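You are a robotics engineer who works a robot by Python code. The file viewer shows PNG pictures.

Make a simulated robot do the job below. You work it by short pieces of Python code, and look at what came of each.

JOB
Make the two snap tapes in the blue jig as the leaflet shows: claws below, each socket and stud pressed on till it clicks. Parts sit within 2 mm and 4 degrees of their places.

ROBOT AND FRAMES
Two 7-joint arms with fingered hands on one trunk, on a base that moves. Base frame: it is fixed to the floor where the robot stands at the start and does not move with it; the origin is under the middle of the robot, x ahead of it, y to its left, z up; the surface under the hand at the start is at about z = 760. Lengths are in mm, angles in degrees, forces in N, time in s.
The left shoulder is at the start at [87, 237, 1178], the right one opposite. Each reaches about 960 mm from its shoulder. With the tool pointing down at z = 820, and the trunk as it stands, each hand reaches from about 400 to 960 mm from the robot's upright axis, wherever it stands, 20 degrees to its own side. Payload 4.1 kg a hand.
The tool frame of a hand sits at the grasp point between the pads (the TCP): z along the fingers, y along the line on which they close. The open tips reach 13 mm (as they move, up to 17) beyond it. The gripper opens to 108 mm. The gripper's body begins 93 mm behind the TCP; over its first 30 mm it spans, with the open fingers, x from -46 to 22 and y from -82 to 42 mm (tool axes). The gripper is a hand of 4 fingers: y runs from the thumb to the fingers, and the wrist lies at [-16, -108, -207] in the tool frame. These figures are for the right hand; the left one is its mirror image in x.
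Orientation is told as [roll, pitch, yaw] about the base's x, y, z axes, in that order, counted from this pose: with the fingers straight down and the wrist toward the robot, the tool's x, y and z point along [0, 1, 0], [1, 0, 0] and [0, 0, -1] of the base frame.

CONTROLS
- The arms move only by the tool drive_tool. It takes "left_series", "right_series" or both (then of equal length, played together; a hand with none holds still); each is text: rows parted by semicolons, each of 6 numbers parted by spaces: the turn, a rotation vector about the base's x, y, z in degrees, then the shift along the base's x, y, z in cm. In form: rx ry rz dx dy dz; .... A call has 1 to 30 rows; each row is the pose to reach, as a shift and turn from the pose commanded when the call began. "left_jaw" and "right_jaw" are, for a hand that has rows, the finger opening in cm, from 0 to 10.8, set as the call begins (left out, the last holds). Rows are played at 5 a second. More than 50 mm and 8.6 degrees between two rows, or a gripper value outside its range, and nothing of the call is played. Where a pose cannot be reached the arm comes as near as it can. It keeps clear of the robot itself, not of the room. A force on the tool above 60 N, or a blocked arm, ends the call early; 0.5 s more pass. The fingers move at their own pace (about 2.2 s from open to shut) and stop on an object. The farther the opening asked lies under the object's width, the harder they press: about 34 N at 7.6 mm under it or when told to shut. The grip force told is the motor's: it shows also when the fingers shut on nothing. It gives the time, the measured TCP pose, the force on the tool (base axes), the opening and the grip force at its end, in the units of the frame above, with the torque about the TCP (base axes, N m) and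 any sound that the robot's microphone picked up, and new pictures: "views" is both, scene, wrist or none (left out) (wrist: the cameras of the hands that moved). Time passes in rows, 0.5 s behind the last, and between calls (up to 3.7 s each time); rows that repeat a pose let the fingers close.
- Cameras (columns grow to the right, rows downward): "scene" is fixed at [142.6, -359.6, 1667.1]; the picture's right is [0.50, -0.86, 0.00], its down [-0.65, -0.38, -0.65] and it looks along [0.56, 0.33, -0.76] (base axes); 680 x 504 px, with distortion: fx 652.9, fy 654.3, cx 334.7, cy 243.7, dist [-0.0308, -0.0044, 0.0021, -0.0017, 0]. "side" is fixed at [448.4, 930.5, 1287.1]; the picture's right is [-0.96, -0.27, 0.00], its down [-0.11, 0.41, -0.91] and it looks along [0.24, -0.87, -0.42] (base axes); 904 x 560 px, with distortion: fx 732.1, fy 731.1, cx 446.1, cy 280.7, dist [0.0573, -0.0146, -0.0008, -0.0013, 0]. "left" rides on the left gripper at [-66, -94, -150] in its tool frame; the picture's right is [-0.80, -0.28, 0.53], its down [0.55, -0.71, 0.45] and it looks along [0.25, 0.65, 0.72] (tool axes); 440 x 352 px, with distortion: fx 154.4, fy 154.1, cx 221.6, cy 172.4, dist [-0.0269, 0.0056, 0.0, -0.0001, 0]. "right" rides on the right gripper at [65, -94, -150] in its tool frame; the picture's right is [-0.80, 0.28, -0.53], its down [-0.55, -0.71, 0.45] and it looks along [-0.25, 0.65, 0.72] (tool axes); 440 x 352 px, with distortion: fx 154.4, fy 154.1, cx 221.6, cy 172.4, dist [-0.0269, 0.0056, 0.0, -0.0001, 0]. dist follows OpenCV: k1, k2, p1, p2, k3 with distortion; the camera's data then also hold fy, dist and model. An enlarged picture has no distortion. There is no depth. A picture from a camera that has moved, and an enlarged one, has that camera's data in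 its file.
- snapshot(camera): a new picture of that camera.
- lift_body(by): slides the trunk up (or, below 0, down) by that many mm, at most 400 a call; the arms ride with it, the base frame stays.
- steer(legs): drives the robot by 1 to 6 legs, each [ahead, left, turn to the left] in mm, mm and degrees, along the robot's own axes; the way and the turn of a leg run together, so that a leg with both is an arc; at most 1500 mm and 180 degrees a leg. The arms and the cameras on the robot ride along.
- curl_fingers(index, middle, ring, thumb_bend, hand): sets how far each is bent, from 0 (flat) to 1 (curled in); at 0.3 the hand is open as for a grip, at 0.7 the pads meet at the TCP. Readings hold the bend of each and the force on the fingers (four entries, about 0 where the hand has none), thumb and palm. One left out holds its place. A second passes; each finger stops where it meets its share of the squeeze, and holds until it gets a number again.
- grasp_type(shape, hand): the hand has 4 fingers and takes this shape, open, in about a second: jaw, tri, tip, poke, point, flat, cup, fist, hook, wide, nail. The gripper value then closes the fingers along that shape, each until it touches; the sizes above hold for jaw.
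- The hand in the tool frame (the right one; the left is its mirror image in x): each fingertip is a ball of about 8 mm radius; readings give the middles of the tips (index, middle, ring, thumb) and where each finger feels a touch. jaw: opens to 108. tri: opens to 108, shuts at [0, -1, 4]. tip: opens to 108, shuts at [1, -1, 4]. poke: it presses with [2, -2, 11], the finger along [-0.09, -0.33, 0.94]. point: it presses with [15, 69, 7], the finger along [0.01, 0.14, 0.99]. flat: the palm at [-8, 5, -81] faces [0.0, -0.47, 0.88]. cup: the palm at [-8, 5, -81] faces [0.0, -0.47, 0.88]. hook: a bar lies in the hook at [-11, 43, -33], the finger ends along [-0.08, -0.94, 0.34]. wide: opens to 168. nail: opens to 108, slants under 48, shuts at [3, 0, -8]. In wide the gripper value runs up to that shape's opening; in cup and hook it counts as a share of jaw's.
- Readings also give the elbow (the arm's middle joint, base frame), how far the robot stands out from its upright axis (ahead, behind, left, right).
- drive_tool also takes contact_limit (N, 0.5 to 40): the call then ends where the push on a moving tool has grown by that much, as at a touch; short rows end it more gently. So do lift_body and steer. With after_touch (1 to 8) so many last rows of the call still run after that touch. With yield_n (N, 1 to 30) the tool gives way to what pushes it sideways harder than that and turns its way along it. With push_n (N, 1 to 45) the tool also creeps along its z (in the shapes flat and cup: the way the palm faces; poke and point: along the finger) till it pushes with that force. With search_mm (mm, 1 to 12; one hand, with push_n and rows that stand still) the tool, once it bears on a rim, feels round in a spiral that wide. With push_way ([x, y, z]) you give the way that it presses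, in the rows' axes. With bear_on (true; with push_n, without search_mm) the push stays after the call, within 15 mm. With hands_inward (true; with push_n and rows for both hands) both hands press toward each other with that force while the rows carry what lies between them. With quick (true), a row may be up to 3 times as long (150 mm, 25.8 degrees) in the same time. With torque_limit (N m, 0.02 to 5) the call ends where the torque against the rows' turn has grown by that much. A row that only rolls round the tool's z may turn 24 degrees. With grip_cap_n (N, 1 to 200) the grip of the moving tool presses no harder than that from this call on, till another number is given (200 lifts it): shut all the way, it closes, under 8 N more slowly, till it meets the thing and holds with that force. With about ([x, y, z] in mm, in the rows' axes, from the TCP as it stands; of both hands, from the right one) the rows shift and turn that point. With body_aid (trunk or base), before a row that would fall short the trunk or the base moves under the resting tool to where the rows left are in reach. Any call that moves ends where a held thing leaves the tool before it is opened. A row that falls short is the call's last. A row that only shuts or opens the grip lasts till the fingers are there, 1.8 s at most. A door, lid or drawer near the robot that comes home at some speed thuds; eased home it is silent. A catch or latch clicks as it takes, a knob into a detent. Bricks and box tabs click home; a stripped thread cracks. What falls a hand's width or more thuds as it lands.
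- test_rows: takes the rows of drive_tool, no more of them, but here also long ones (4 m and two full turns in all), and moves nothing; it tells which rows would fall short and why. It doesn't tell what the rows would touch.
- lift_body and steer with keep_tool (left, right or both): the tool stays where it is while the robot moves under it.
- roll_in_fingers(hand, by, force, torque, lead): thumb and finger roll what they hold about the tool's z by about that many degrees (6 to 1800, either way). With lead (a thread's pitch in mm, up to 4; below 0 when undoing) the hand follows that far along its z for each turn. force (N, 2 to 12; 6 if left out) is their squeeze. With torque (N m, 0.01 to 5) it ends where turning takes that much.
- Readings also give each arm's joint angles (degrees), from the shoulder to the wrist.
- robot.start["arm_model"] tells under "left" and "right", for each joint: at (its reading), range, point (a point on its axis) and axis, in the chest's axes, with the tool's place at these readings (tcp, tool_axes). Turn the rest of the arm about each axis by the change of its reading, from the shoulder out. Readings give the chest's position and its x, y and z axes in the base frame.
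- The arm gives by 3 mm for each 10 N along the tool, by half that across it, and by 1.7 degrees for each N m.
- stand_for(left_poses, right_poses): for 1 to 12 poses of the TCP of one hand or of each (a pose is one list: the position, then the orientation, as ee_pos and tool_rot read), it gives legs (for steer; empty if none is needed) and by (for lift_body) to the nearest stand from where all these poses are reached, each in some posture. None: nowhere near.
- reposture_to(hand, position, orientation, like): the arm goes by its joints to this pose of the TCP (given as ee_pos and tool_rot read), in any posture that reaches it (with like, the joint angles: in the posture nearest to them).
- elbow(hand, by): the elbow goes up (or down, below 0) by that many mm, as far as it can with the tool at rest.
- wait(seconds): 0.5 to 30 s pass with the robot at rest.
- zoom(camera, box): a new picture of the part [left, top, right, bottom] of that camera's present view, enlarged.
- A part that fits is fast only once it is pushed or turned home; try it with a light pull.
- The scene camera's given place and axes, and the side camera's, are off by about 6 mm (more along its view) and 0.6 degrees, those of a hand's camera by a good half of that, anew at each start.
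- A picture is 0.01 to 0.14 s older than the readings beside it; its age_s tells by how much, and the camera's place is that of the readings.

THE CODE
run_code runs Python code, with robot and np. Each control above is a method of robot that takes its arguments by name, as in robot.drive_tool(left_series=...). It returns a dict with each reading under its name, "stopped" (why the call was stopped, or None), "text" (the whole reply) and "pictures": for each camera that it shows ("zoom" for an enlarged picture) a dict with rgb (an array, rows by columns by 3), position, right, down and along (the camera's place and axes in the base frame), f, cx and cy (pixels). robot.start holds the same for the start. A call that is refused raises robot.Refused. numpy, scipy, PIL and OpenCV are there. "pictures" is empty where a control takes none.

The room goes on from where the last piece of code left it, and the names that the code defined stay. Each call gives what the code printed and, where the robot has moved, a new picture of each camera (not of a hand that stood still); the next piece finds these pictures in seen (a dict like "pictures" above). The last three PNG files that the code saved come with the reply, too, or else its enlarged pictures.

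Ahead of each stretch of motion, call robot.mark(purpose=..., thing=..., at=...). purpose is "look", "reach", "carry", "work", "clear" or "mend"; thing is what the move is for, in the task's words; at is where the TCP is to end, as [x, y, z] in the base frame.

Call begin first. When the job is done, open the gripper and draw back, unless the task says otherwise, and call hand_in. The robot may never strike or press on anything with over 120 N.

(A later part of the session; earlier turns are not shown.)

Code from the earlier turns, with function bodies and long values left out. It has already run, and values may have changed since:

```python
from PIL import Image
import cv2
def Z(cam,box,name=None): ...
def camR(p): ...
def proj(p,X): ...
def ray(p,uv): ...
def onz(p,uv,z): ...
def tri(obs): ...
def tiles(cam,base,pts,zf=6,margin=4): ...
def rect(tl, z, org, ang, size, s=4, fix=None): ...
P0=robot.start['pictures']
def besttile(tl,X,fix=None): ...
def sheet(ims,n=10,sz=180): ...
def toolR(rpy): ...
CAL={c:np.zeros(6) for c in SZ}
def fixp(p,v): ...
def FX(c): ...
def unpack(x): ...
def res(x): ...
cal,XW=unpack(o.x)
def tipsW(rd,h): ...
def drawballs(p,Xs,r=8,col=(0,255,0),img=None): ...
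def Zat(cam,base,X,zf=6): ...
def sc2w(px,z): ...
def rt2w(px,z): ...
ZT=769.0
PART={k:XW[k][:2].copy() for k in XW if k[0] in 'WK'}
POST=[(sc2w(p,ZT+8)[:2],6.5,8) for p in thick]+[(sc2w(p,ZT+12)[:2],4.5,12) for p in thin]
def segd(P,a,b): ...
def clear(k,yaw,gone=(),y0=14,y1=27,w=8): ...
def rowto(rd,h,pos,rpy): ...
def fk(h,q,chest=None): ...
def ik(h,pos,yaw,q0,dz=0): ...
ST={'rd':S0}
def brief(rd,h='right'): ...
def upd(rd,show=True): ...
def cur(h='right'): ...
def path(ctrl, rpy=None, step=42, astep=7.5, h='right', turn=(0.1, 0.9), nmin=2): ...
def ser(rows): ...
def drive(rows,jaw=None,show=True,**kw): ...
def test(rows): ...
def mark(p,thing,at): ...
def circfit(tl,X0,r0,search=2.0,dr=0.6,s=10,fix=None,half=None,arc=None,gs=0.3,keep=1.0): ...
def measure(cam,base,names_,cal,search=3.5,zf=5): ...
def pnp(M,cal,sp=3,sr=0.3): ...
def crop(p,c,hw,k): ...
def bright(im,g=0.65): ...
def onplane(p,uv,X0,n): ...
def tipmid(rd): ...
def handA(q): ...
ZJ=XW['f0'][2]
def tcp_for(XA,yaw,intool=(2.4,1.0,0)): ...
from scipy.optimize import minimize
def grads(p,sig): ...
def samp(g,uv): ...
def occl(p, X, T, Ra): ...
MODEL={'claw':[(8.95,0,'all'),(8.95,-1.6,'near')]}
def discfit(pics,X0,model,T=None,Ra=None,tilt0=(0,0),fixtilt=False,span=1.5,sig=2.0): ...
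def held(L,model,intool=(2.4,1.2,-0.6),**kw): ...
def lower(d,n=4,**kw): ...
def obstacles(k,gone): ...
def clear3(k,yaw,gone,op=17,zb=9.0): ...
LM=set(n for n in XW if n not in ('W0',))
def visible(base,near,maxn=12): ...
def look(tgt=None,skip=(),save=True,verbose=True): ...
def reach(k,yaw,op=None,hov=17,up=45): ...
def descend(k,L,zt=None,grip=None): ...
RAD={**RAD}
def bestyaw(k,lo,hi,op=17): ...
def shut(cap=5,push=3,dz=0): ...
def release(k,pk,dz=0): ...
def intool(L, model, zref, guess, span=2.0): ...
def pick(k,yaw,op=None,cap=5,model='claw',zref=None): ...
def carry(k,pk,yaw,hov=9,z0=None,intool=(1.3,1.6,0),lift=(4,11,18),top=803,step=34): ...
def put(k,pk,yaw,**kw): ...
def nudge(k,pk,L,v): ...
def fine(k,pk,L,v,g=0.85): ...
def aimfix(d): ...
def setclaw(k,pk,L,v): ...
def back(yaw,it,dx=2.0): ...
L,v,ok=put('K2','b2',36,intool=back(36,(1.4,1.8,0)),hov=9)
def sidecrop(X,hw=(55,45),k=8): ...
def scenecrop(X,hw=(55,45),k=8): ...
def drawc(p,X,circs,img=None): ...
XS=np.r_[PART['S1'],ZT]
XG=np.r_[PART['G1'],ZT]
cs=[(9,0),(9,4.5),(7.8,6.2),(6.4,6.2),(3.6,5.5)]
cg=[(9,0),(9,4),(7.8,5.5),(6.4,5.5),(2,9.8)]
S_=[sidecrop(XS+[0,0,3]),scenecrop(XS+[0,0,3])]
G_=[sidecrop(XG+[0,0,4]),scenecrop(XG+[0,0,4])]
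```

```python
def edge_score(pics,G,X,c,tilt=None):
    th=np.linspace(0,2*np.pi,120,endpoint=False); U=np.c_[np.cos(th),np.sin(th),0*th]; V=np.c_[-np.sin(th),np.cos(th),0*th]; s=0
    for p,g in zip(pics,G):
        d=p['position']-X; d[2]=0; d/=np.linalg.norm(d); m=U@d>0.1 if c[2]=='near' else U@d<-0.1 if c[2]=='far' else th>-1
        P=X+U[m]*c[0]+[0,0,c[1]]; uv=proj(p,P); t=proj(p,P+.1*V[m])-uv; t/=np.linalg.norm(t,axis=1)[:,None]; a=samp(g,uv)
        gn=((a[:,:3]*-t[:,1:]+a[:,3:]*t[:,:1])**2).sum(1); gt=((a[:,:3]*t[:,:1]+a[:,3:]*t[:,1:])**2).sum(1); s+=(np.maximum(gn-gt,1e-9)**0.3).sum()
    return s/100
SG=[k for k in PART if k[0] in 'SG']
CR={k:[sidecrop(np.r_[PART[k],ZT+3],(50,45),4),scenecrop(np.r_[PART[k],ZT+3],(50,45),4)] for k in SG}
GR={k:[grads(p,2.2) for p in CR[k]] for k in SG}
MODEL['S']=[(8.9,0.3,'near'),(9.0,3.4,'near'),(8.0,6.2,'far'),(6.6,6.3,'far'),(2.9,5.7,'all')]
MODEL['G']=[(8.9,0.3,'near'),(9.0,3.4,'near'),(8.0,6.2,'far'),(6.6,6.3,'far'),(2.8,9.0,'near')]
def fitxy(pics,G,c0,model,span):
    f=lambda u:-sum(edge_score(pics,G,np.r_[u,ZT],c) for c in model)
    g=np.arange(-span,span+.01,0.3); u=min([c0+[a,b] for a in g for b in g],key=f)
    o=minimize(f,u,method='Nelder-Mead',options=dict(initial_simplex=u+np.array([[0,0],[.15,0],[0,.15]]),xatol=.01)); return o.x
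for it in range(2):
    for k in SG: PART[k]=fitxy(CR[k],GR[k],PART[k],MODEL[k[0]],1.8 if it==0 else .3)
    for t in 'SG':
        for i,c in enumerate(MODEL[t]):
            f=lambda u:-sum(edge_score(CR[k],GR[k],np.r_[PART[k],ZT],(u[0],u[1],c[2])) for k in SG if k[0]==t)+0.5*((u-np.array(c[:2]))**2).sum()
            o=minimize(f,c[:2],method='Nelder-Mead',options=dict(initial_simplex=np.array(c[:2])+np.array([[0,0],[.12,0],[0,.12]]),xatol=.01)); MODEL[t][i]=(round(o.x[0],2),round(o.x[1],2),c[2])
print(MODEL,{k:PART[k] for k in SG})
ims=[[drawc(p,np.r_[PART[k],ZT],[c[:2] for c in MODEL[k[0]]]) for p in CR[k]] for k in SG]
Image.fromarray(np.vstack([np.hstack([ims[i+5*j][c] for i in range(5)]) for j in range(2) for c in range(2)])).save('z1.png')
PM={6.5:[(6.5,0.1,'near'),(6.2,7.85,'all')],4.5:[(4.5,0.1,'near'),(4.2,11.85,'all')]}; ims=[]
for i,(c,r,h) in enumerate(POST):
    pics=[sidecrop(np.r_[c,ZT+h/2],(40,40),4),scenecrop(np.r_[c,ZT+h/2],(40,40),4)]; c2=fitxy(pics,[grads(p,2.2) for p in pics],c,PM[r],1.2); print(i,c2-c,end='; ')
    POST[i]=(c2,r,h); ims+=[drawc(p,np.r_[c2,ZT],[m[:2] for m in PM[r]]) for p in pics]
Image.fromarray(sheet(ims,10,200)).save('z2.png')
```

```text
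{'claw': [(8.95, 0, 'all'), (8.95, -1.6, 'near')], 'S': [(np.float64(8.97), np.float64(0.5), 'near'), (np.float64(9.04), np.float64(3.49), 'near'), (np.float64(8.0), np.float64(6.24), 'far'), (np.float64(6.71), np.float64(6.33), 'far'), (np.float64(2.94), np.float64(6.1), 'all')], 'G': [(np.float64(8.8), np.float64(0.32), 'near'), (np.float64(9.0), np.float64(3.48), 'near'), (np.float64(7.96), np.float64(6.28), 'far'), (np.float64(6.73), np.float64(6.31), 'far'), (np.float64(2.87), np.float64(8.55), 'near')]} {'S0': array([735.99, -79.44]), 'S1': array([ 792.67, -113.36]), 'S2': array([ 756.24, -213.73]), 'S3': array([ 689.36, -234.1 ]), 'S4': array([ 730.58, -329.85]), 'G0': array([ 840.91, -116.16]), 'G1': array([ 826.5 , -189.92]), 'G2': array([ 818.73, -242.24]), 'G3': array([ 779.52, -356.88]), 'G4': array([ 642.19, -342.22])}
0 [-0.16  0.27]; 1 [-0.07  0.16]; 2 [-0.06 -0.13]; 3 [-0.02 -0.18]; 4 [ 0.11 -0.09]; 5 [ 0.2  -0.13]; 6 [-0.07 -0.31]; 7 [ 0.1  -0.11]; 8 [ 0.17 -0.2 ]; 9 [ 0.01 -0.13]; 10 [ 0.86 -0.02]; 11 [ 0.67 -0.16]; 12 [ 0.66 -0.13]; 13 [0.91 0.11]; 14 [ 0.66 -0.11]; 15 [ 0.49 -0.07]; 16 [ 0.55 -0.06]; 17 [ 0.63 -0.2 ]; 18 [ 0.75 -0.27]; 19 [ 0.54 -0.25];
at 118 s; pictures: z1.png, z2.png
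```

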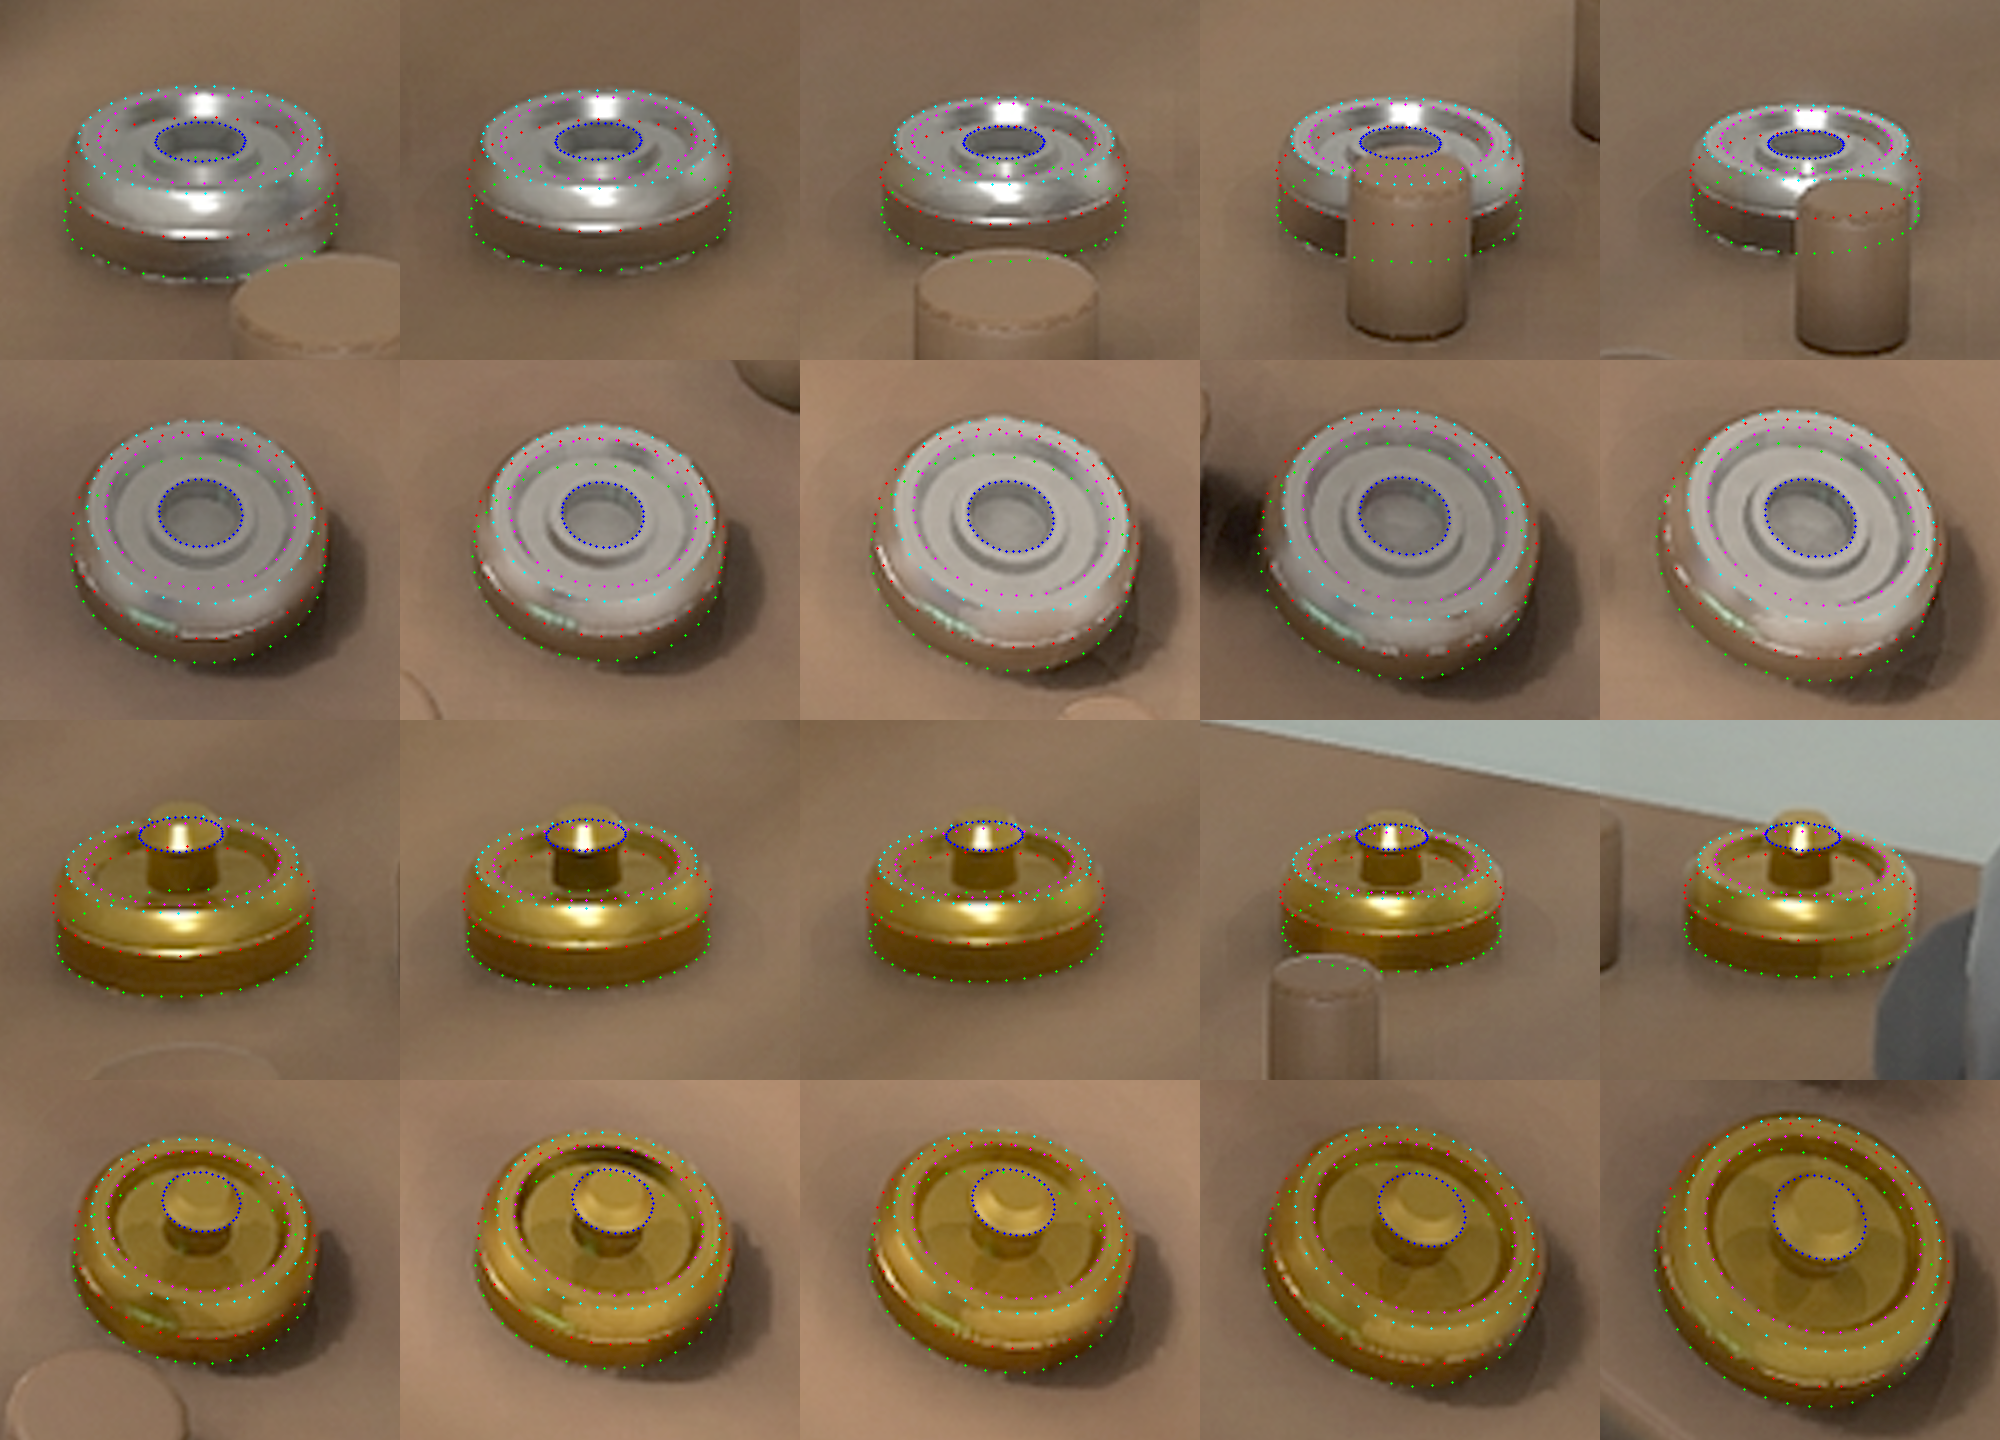

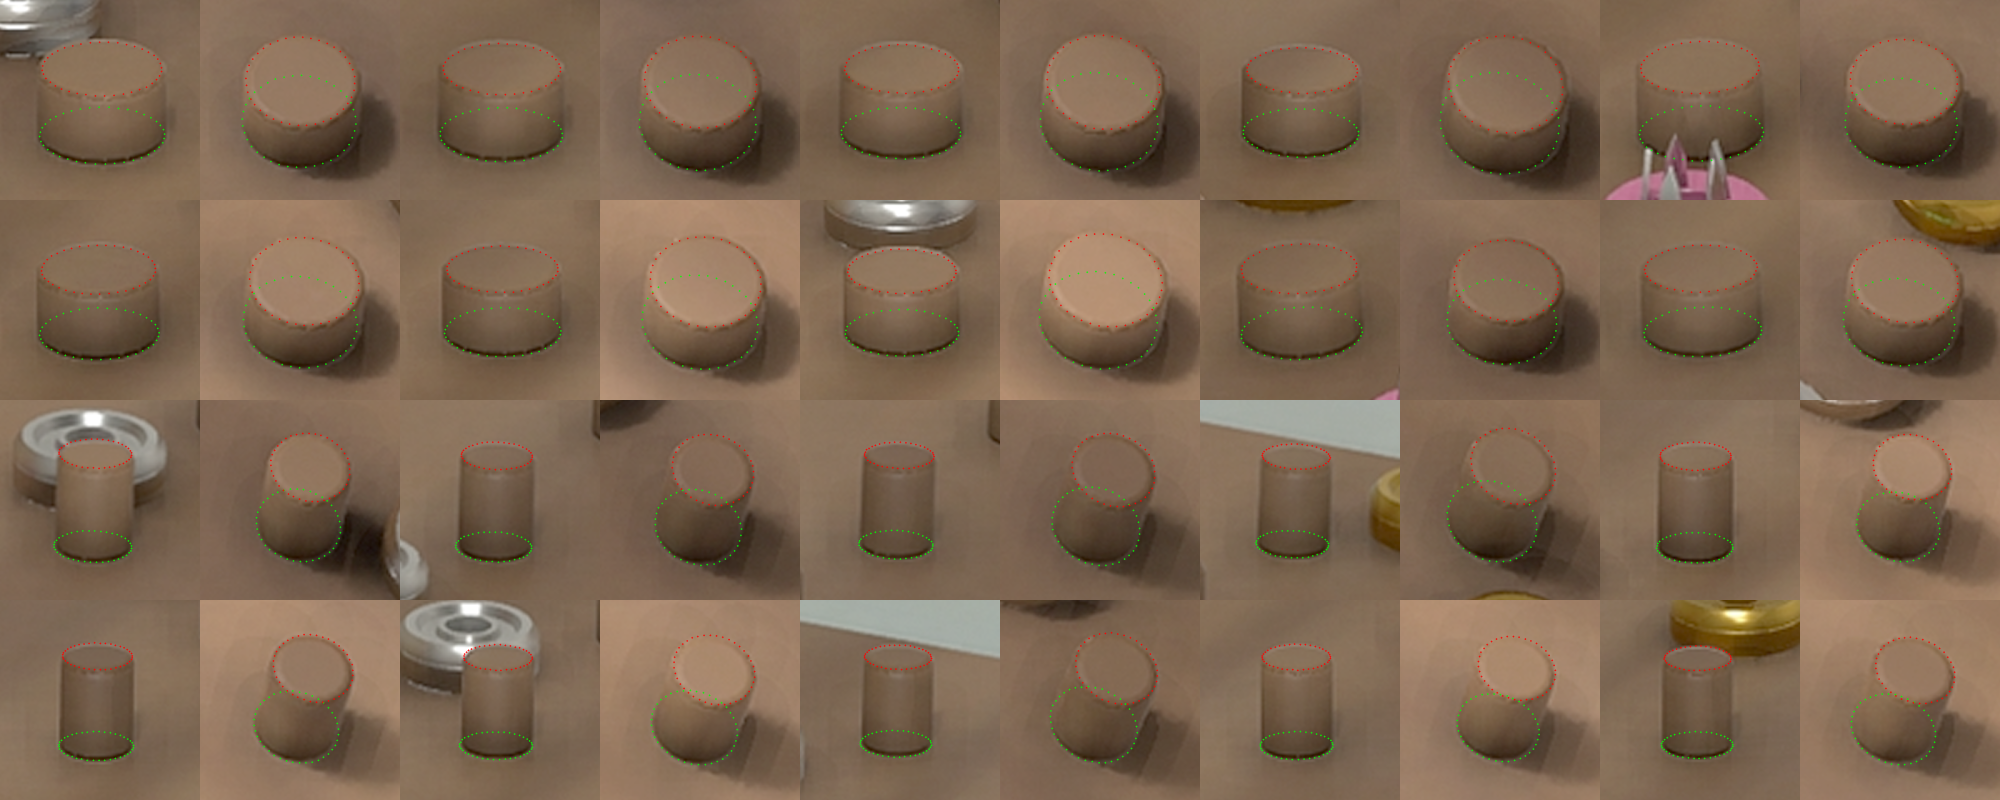

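```python
for i,(c,r,h) in enumerate(POST):
    n=f'q{i}'; XW[n]=np.r_[c,ZT+(7.8 if r>5 else 11.7)]; RAD[n]=6.25 if r>5 else 4.2; LM.add(n)
def aimfix(d):
    d=np.array(d,float); d[0]+=0.65+0.3*np.clip((d[0]+0.3)/0.8,0,1); d[1]+=0.2; return d
L,ok=pick('K0',bestyaw('K0',10,44)); print(ok); print({n:np.round(m['X']-XW[n],1)[:2].tolist() for n,m in L['M'].items()})
```

```text
yaw 26 clear 5.2
test: every row is in reach
t=120.7 pos=[771.7, -46.2, 784.5] rot=[0.0, -0.4, 26.2] F=[-0.3, 0.4, -0.2] T=[0.0, 0.02, -0.03] w=16.1 g=0.0 stop=None
   tips=[[2.7, 17.0, -6.3], [-8.7, -3.9, -51.4], [-26.5, -6.8, -60.4], [0.6, -16.6, -8.8]] ff=[0.0, 0.0, 0.1, 0.0, 0.0, 0.0] q=[46.5, 13.3, -34.4, 74.0, 27.2, -67.1, 17.2] chest=[5.5, 0.9, 1169.5] 
   right joints allow a turn about the tool's z of: [90.0, -60.0]
 pnp n=7 bad=['q0', 'q6', 'q7'] maxerr=0.27 [-1.45 -0.14  1.33  0.13 -0.07  0.06] A-read [-2.84  0.72 -0.64] TCP A [768.86 -45.48 783.86] rot [ 0.01 -0.24 26.08]
 target in tool [ 0.25 -0.23 14.86]
 part [768.34 -45.67 771.33] free fit z 772.52 in tool [ 0.05 -0.6  12.52] score 0.87
 seen - known [-0.25 -0.34]
 descend [ -0.89  -1.04 -15.56]
t=122.1 pos=[770.2, -47.0, 770.1] rot=[0.0, -0.4, 26.2] F=[-1.0, 1.1, 0.7] T=[0.01, 0.02, 0.02] w=16.4 g=0.1 stop=None
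   tips=[[2.7, 17.0, -6.3], [-8.7, -3.9, -51.4], [-26.5, -6.8, -60.4], [0.6, -16.6, -8.8]] ff=[0.9, 0.0, 0.1, 0.1, 0.0, 0.1] q=[45.8, 13.0, -34.7, 72.6, 26.9, -65.3, 16.8] chest=[5.3, 0.8, 1169.5] 
   right_touch: [[6.1, 13.6, 2.5], -, -, -] | right joints allow a turn about the tool's z of: [90.0, -60.0]
 pnp n=6 bad=['q6', 'q7', 'y3'] maxerr=0.38 [-2.41  0.51  0.89  0.03 -0.15 -0.14] A-read [-2.39 -0.48 -0.98] TCP A [767.81 -47.48 769.12] rot [-0.08 -0.14 26.1 ]
 target in tool [1.59 1.65 0.12]
 part [767.94 -45.7  771.33] free fit z 770.47 in tool [ 1.54  0.91 -2.21] score 0.98
t=123.8 pos=[769.8, -46.4, 768.6] rot=[0.0, -0.4, 26.2] F=[1.4, -0.1, 3.7] T=[0.04, 0.0, 0.01] w=10.2 g=4.8 stop=None
   tips=[[2.9, 13.6, -7.7], [-9.0, -3.5, -61.2], [-27.0, -5.9, -69.0], [1.5, -14.5, -8.7]] ff=[5.8, 0.0, 0.0, 0.0, 4.9, 0.1] q=[45.8, 12.9, -34.8, 72.5, 26.8, -65.2, 16.8] chest=[5.2, 0.8, 1169.5] 
   left_mean force: [0.01, 0.08, -0.06] | right_mean force: [0.57, -0.54, 2.57] | right_touch: [[0.5, 9.8, -1.0], -, -, [-0.4, -8.5, -1.8]] | right joints allow a turn about the tool's z of: [90.0, -60.0]
 pnp n=6 bad=['q1', 'q6', 'y3'] maxerr=0.25 [-3.98  0.31  2.27  0.08 -0.03 -0.03] A-read [-1.72 -0.28  0.11] TCP A [768.08 -46.68 768.71] rot [-0.06 -0.23 26.08]
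 target in tool [ 0.99  1.06 -0.29]
 part [767.32 -45.31 771.33] free fit z 770.36 in tool [ 1.56 -0.07 -2.63] score 0.7
 both cams [ 1.53 -0.02 -2.73] [771.43  -1.59   1.21] 1.45
True
{'q0': [1.1, -0.5], 'q5': [1.5, -1.7], 'q2': [0.6, -2.0], 'q7': [1.4, -2.8], 'y4': [2.0, -3.2], 'y5': [1.9, -3.7]}
at 124 s; pictures: scene, right, side, z2.png, z1.png
```

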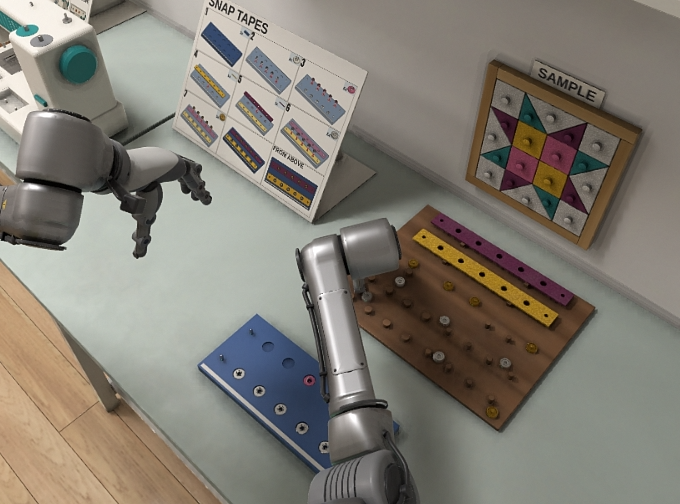

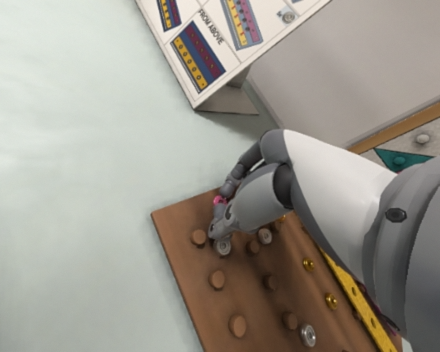

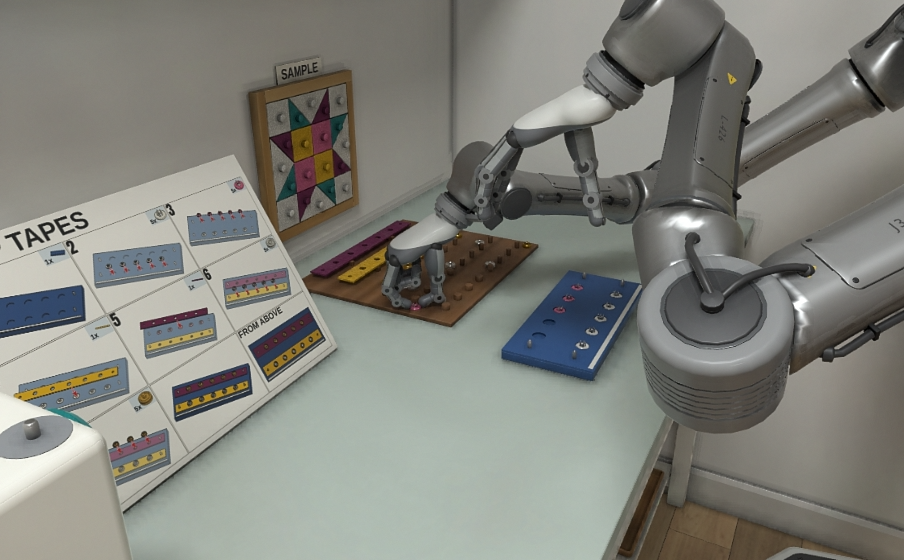

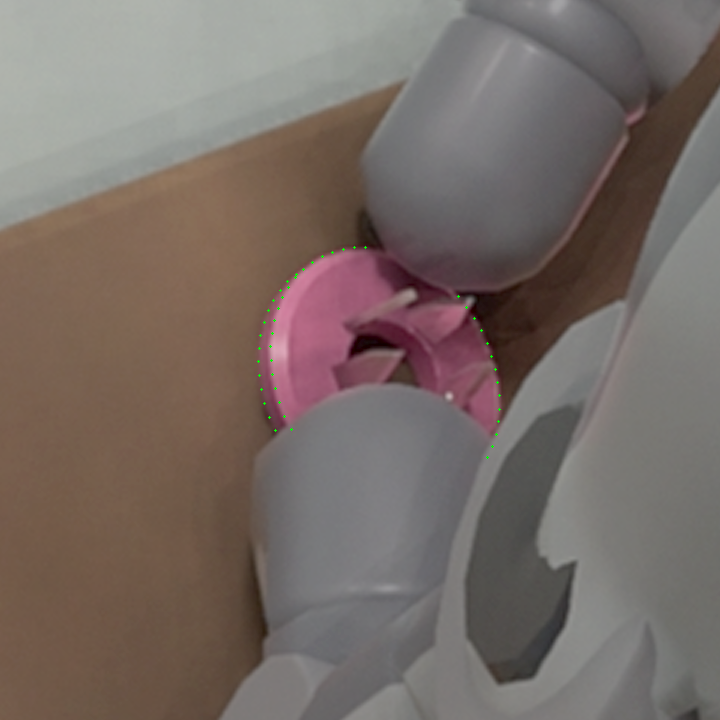

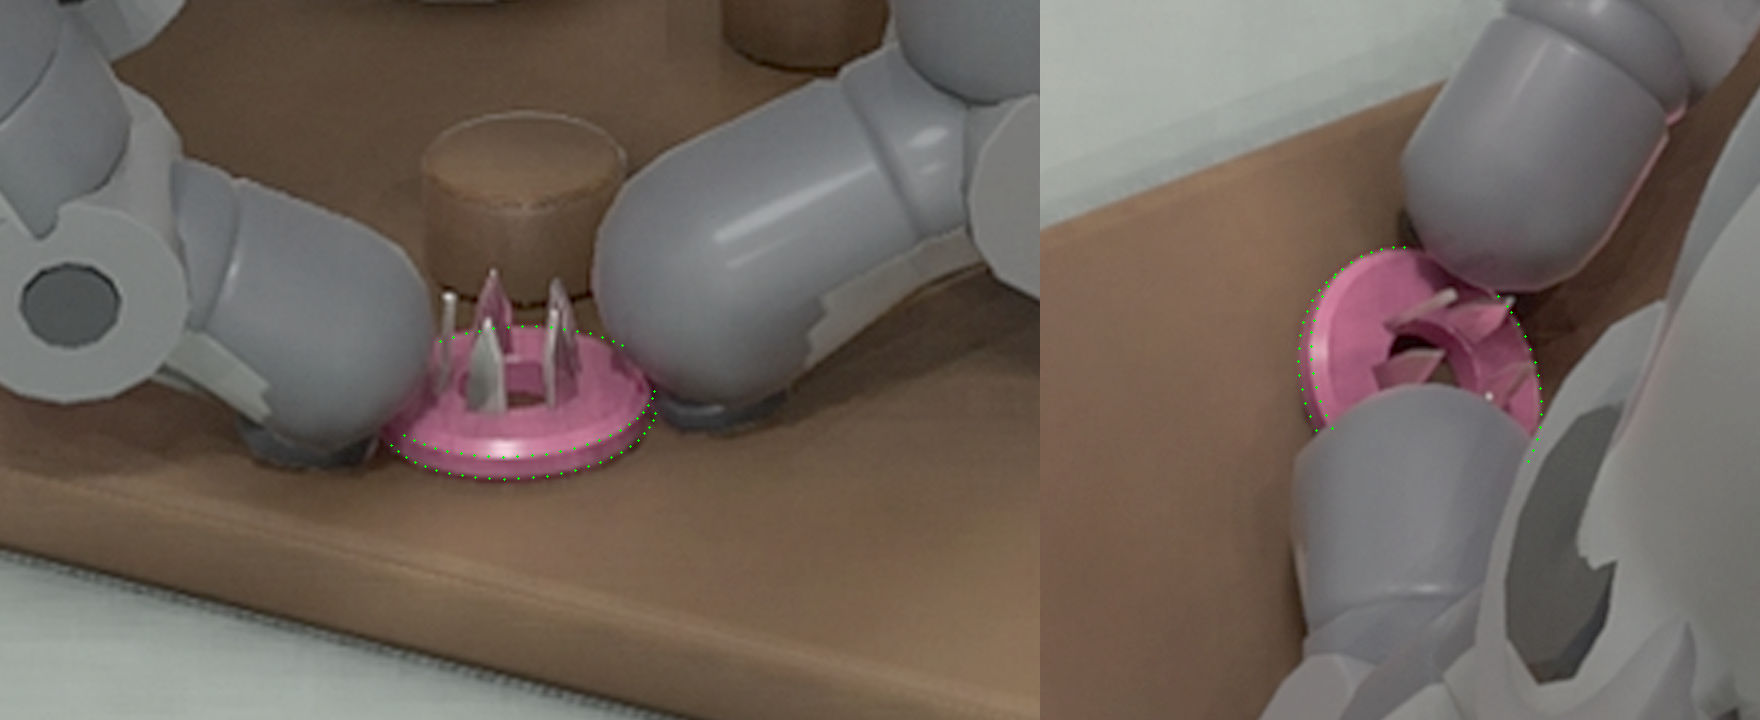

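```python
LM={n for n in LM if n[0]!='q'}
L,v,ok=put('K0','b1',32,intool=back(32,(1.4,1.6,0),1.5),hov=9); print(ok)
```

```text
test: every row is in reach
t=126.6 pos=[559.5, -38.7, 786.2] rot=[0.1, 0.3, 31.9] F=[0.2, -0.1, 0.1] T=[-0.07, 0.0, -0.01] w=8.7 g=3.0 stop=None
   tips=[[2.9, 13.6, -7.7], [-7.9, -3.2, -60.3], [-26.2, -5.9, -67.8], [0.8, -12.3, -8.8]] ff=[3.3, 0.0, 0.0, 0.1, 3.0, 0.0] q=[24.0, 17.8, -40.1, 117.0, 17.2, -85.5, 24.2] chest=[3.2, 0.3, 1168.3] 
   right_touch: [[0.9, 9.9, 0.7], -, -, [0.7, -8.5, -0.2]] | right joints allow a turn about the tool's z of: [70.0, -230.0]
 pnp n=7 bad=[] maxerr=0.09 [-1.64 -1.33  0.74  0.01 -0.13  0.13] A-read [-2.11 -0.21 -0.14] TCP A [557.39 -38.91 786.06] rot [ 0.17  0.3  31.76]
 target in tool [2.78 1.26 7.96]
part [557.59 -37.04 786.98  -4.67   2.69] score 1.69 in tool [ 1.49  1.14 -0.92]
[ 0.64 -1.15  8.87]
 lower [ 0.01  1.35 -7.06]
t=127.7 pos=[560.0, -38.0, 778.8] rot=[0.3, 0.2, 32.0] F=[0.7, 0.5, 1.2] T=[0.0, 0.0, -0.02] w=8.7 g=2.8 stop=None
   tips=[[2.9, 13.6, -7.7], [-8.5, -2.9, -58.0], [-27.0, -5.7, -67.5], [0.8, -12.3, -8.8]] ff=[3.9, 0.0, 0.0, 0.1, 3.3, 0.0] q=[23.8, 17.6, -40.4, 116.1, 16.9, -84.6, 24.1] chest=[3.2, 0.4, 1168.3] 
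   right_touch: [[1.6, 9.7, 1.2], -, -, [0.4, -7.4, -0.3]] | right joints allow a turn about the tool's z of: [70.0, -230.0]
 pnp n=7 bad=[] maxerr=0.05 [-2.34 -1.72 -0.53 -0.02 -0.17  0.12] A-read [-2.39  0.9   1.18] TCP A [557.61 -37.1  779.98] rot [ 0.23  0.39 31.8 ]
 target in tool [1.37 0.09 1.88]
part [557.61 -35.24 780.97  -4.55   2.77] score 1.93 in tool [ 1.58  0.98 -1.  ]
 off [0.66 0.65 2.87]
False
at 128 s; pictures: scene, right, side, z0.png, z1.png
```

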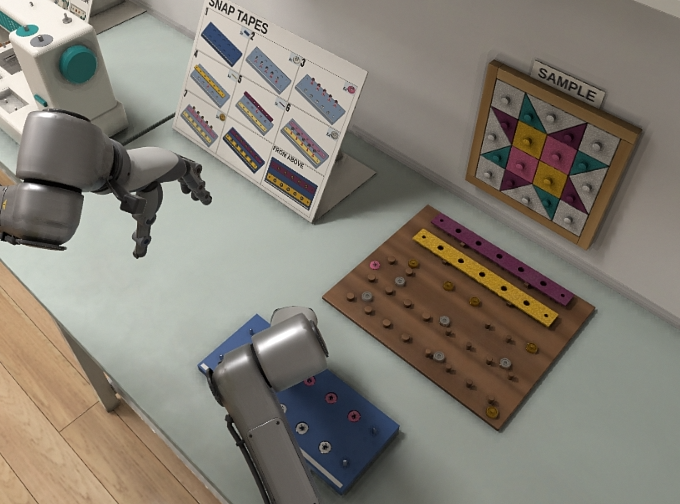

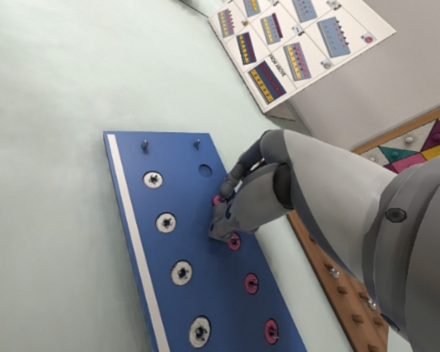

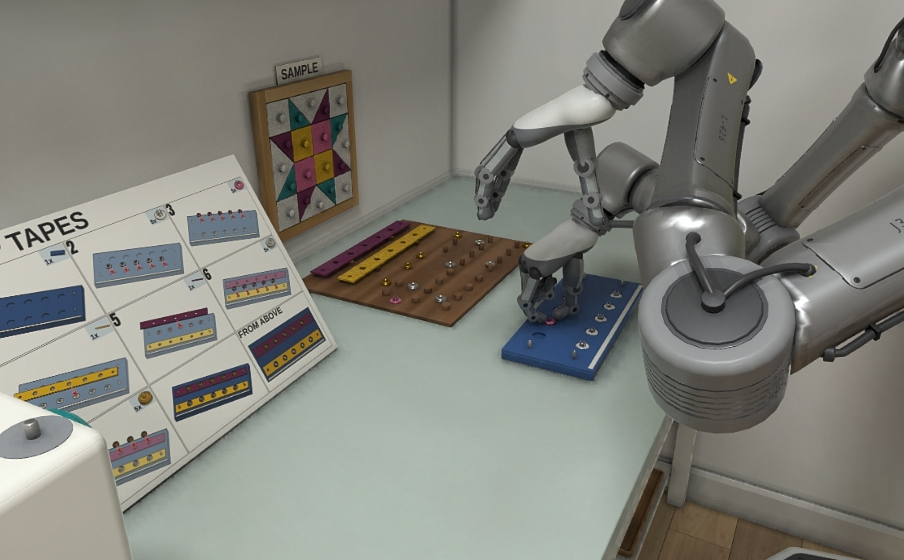

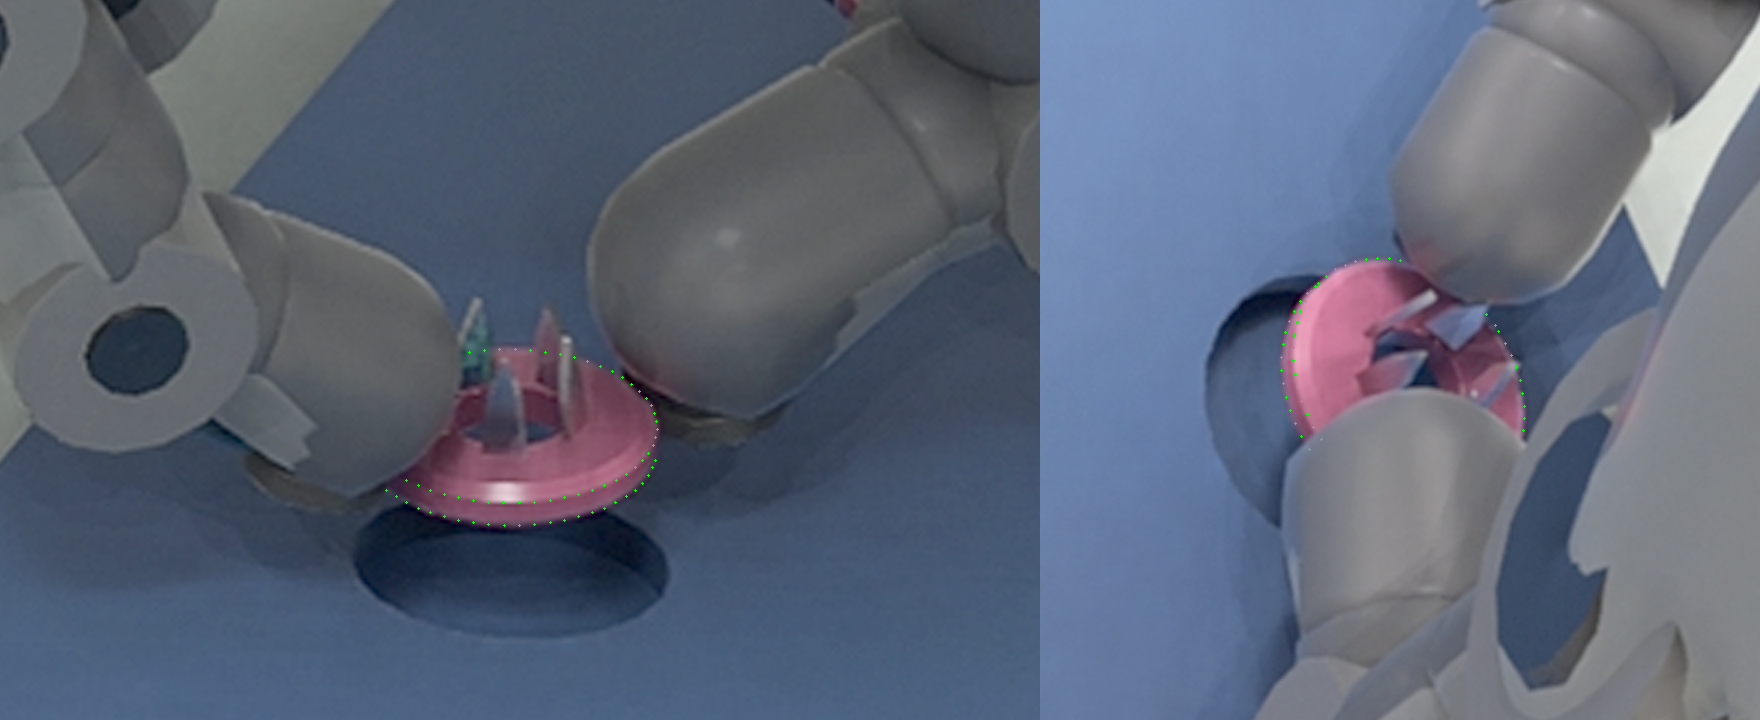

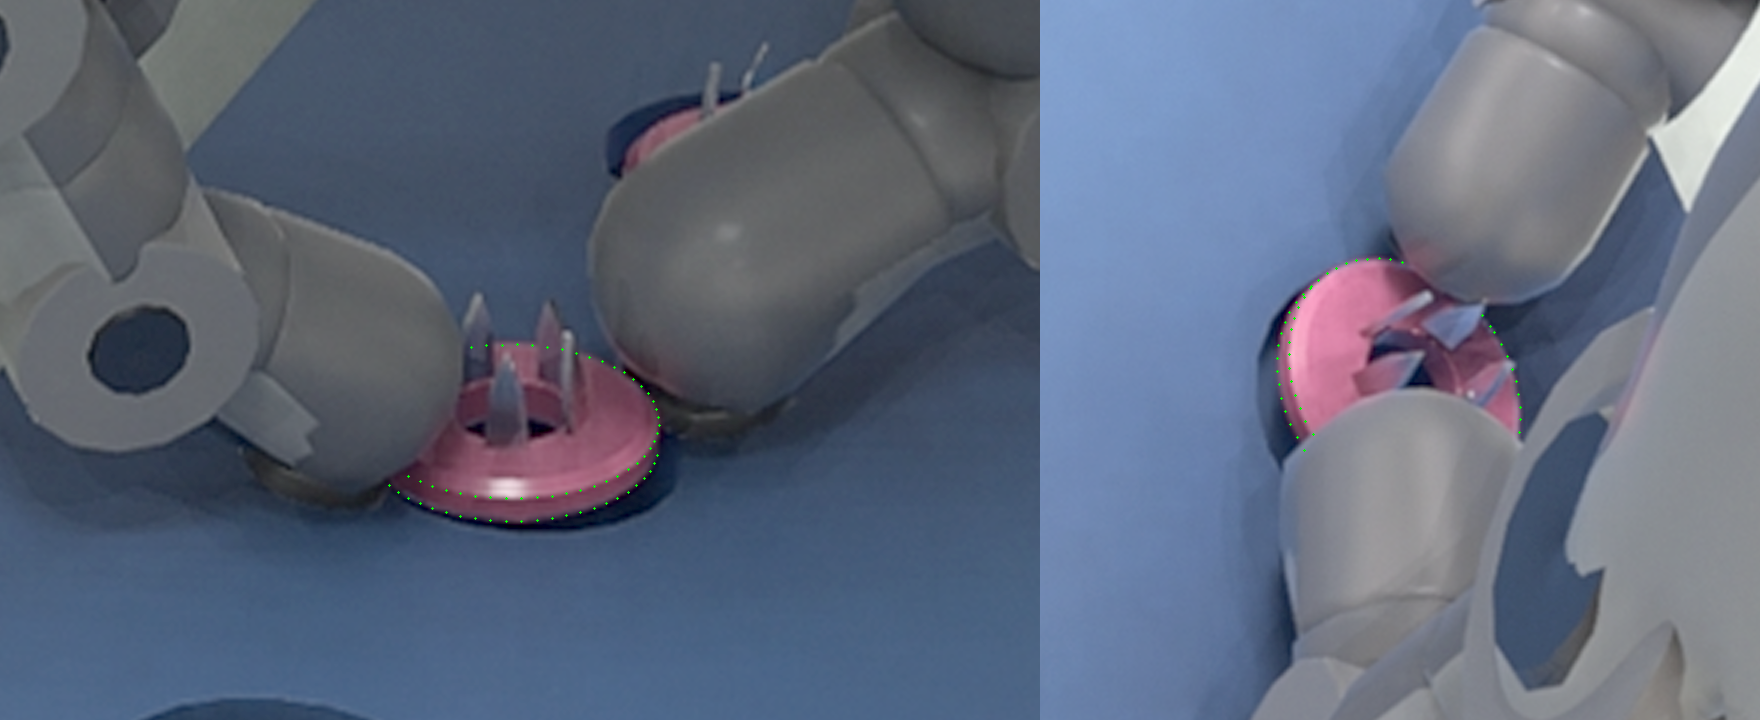

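```python
drive([[0,0,0,-0.045,-0.04,-0.1]])
L=look(XW['b1'],skip=['b1']); v=held(L,MODEL['claw'],(1.5,1,-1),span=0.7); e=v[:3]-XW['b1']; print(' off',e); ST['v']=v
if np.hypot(e[0],e[1])<0.8:
    L,ok=release('K0','b1'); print(ok)
```

```text
t=128.2 pos=[560.1, -38.1, 778.6] rot=[0.3, 0.1, 32.0] F=[0.2, 1.2, 1.6] T=[0.02, -0.02, -0.02] w=9.1 g=3.0 stop=None
   tips=[[2.9, 13.6, -7.7], [-8.5, -2.9, -58.0], [-27.0, -5.7, -67.5], [0.8, -12.3, -8.8]] ff=[5.0, 0.0, 0.0, 0.0, 3.4, 0.0] q=[23.7, 17.6, -40.4, 116.1, 16.8, -84.5, 24.1] chest=[3.1, 0.4, 1168.3] 
   right_touch: [[3.1, 10.2, 0.8], -, -, [1.5, -8.2, 1.1]] | right joints allow a turn about the tool's z of: [70.0, -230.0]
 pnp n=7 bad=[] maxerr=0.06 [-2.41 -1.64 -0.34 -0.03 -0.19  0.1 ] A-read [-2.38  0.85  0.9 ] TCP A [557.72 -37.25 779.5 ] rot [ 0.23  0.36 31.81]
 target in tool [1.55 0.08 1.4 ]
part [557.73 -35.4  780.4   -4.27   2.57] score 1.81 in tool [ 1.57  0.98 -0.9 ]
 off [0.78 0.49 2.29]
at 128 s; pictures: scene, side, z1.png
```

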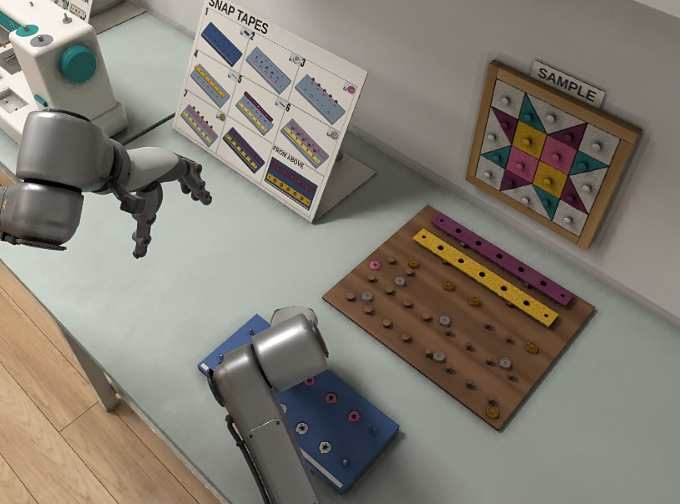

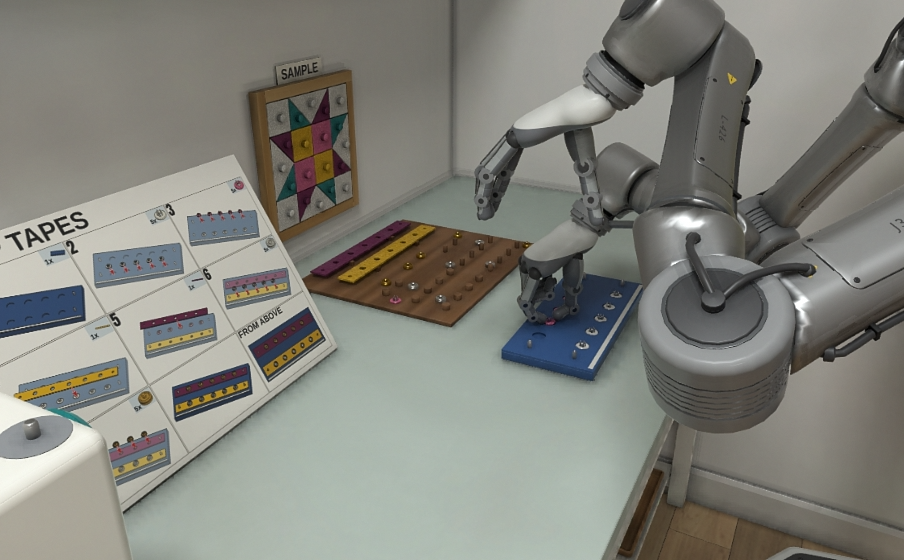

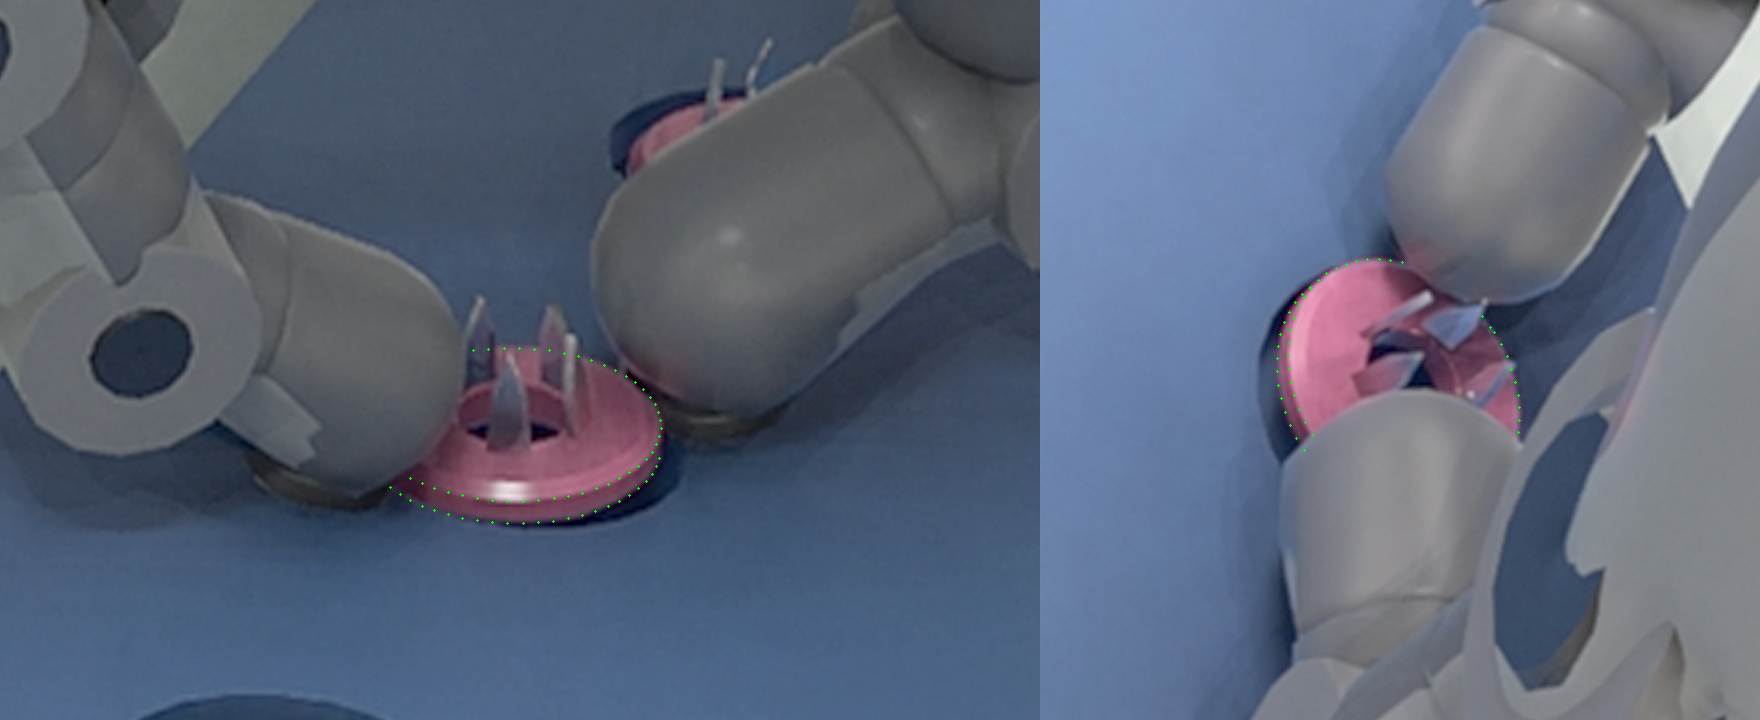

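```python
L,ok=release('K0','b1'); print(ok)
```

```text
t=129.6 pos=[559.9, -38.2, 778.5] rot=[0.3, 0.1, 32.0] F=[0.7, -0.6, 2.2] T=[0.04, -0.04, 0.01] w=17.3 g=0.0 stop=None
   tips=[[1.9, 17.5, -6.9], [-8.7, -2.5, -59.1], [-27.0, -5.7, -67.5], [1.1, -16.9, -9.5]] ff=[1.5, 0.1, 0.0, 0.1, 0.1, 0.0] q=[23.7, 17.6, -40.4, 116.1, 16.9, -84.5, 24.0] chest=[3.0, 0.4, 1168.3] 
   left_mean force: [0.19, -0.17, -0.1] | right_mean force: [-0.24, 0.21, 1.35] | right_touch: [[6.6, 15.7, 1.0], -, -, -] | right joints allow a turn about the tool's z of: [70.0, -230.0]
 pnp n=7 bad=[] maxerr=0.08 [-2.53 -1.48 -0.17 -0.02 -0.17  0.12] A-read [-2.37  0.81  0.67] TCP A [557.53 -37.39 779.17] rot [ 0.23  0.35 31.81]
 target in tool [1.58 0.3  1.07]
part [556.95 -35.86 777.62  -0.21  -0.05] score 1.55 in tool [1.6  0.32 1.55]
 seated [-0.    0.03 -0.48] [-0.21 -0.05]
True
at 130 s; pictures: scene, right, side, z1.png
```

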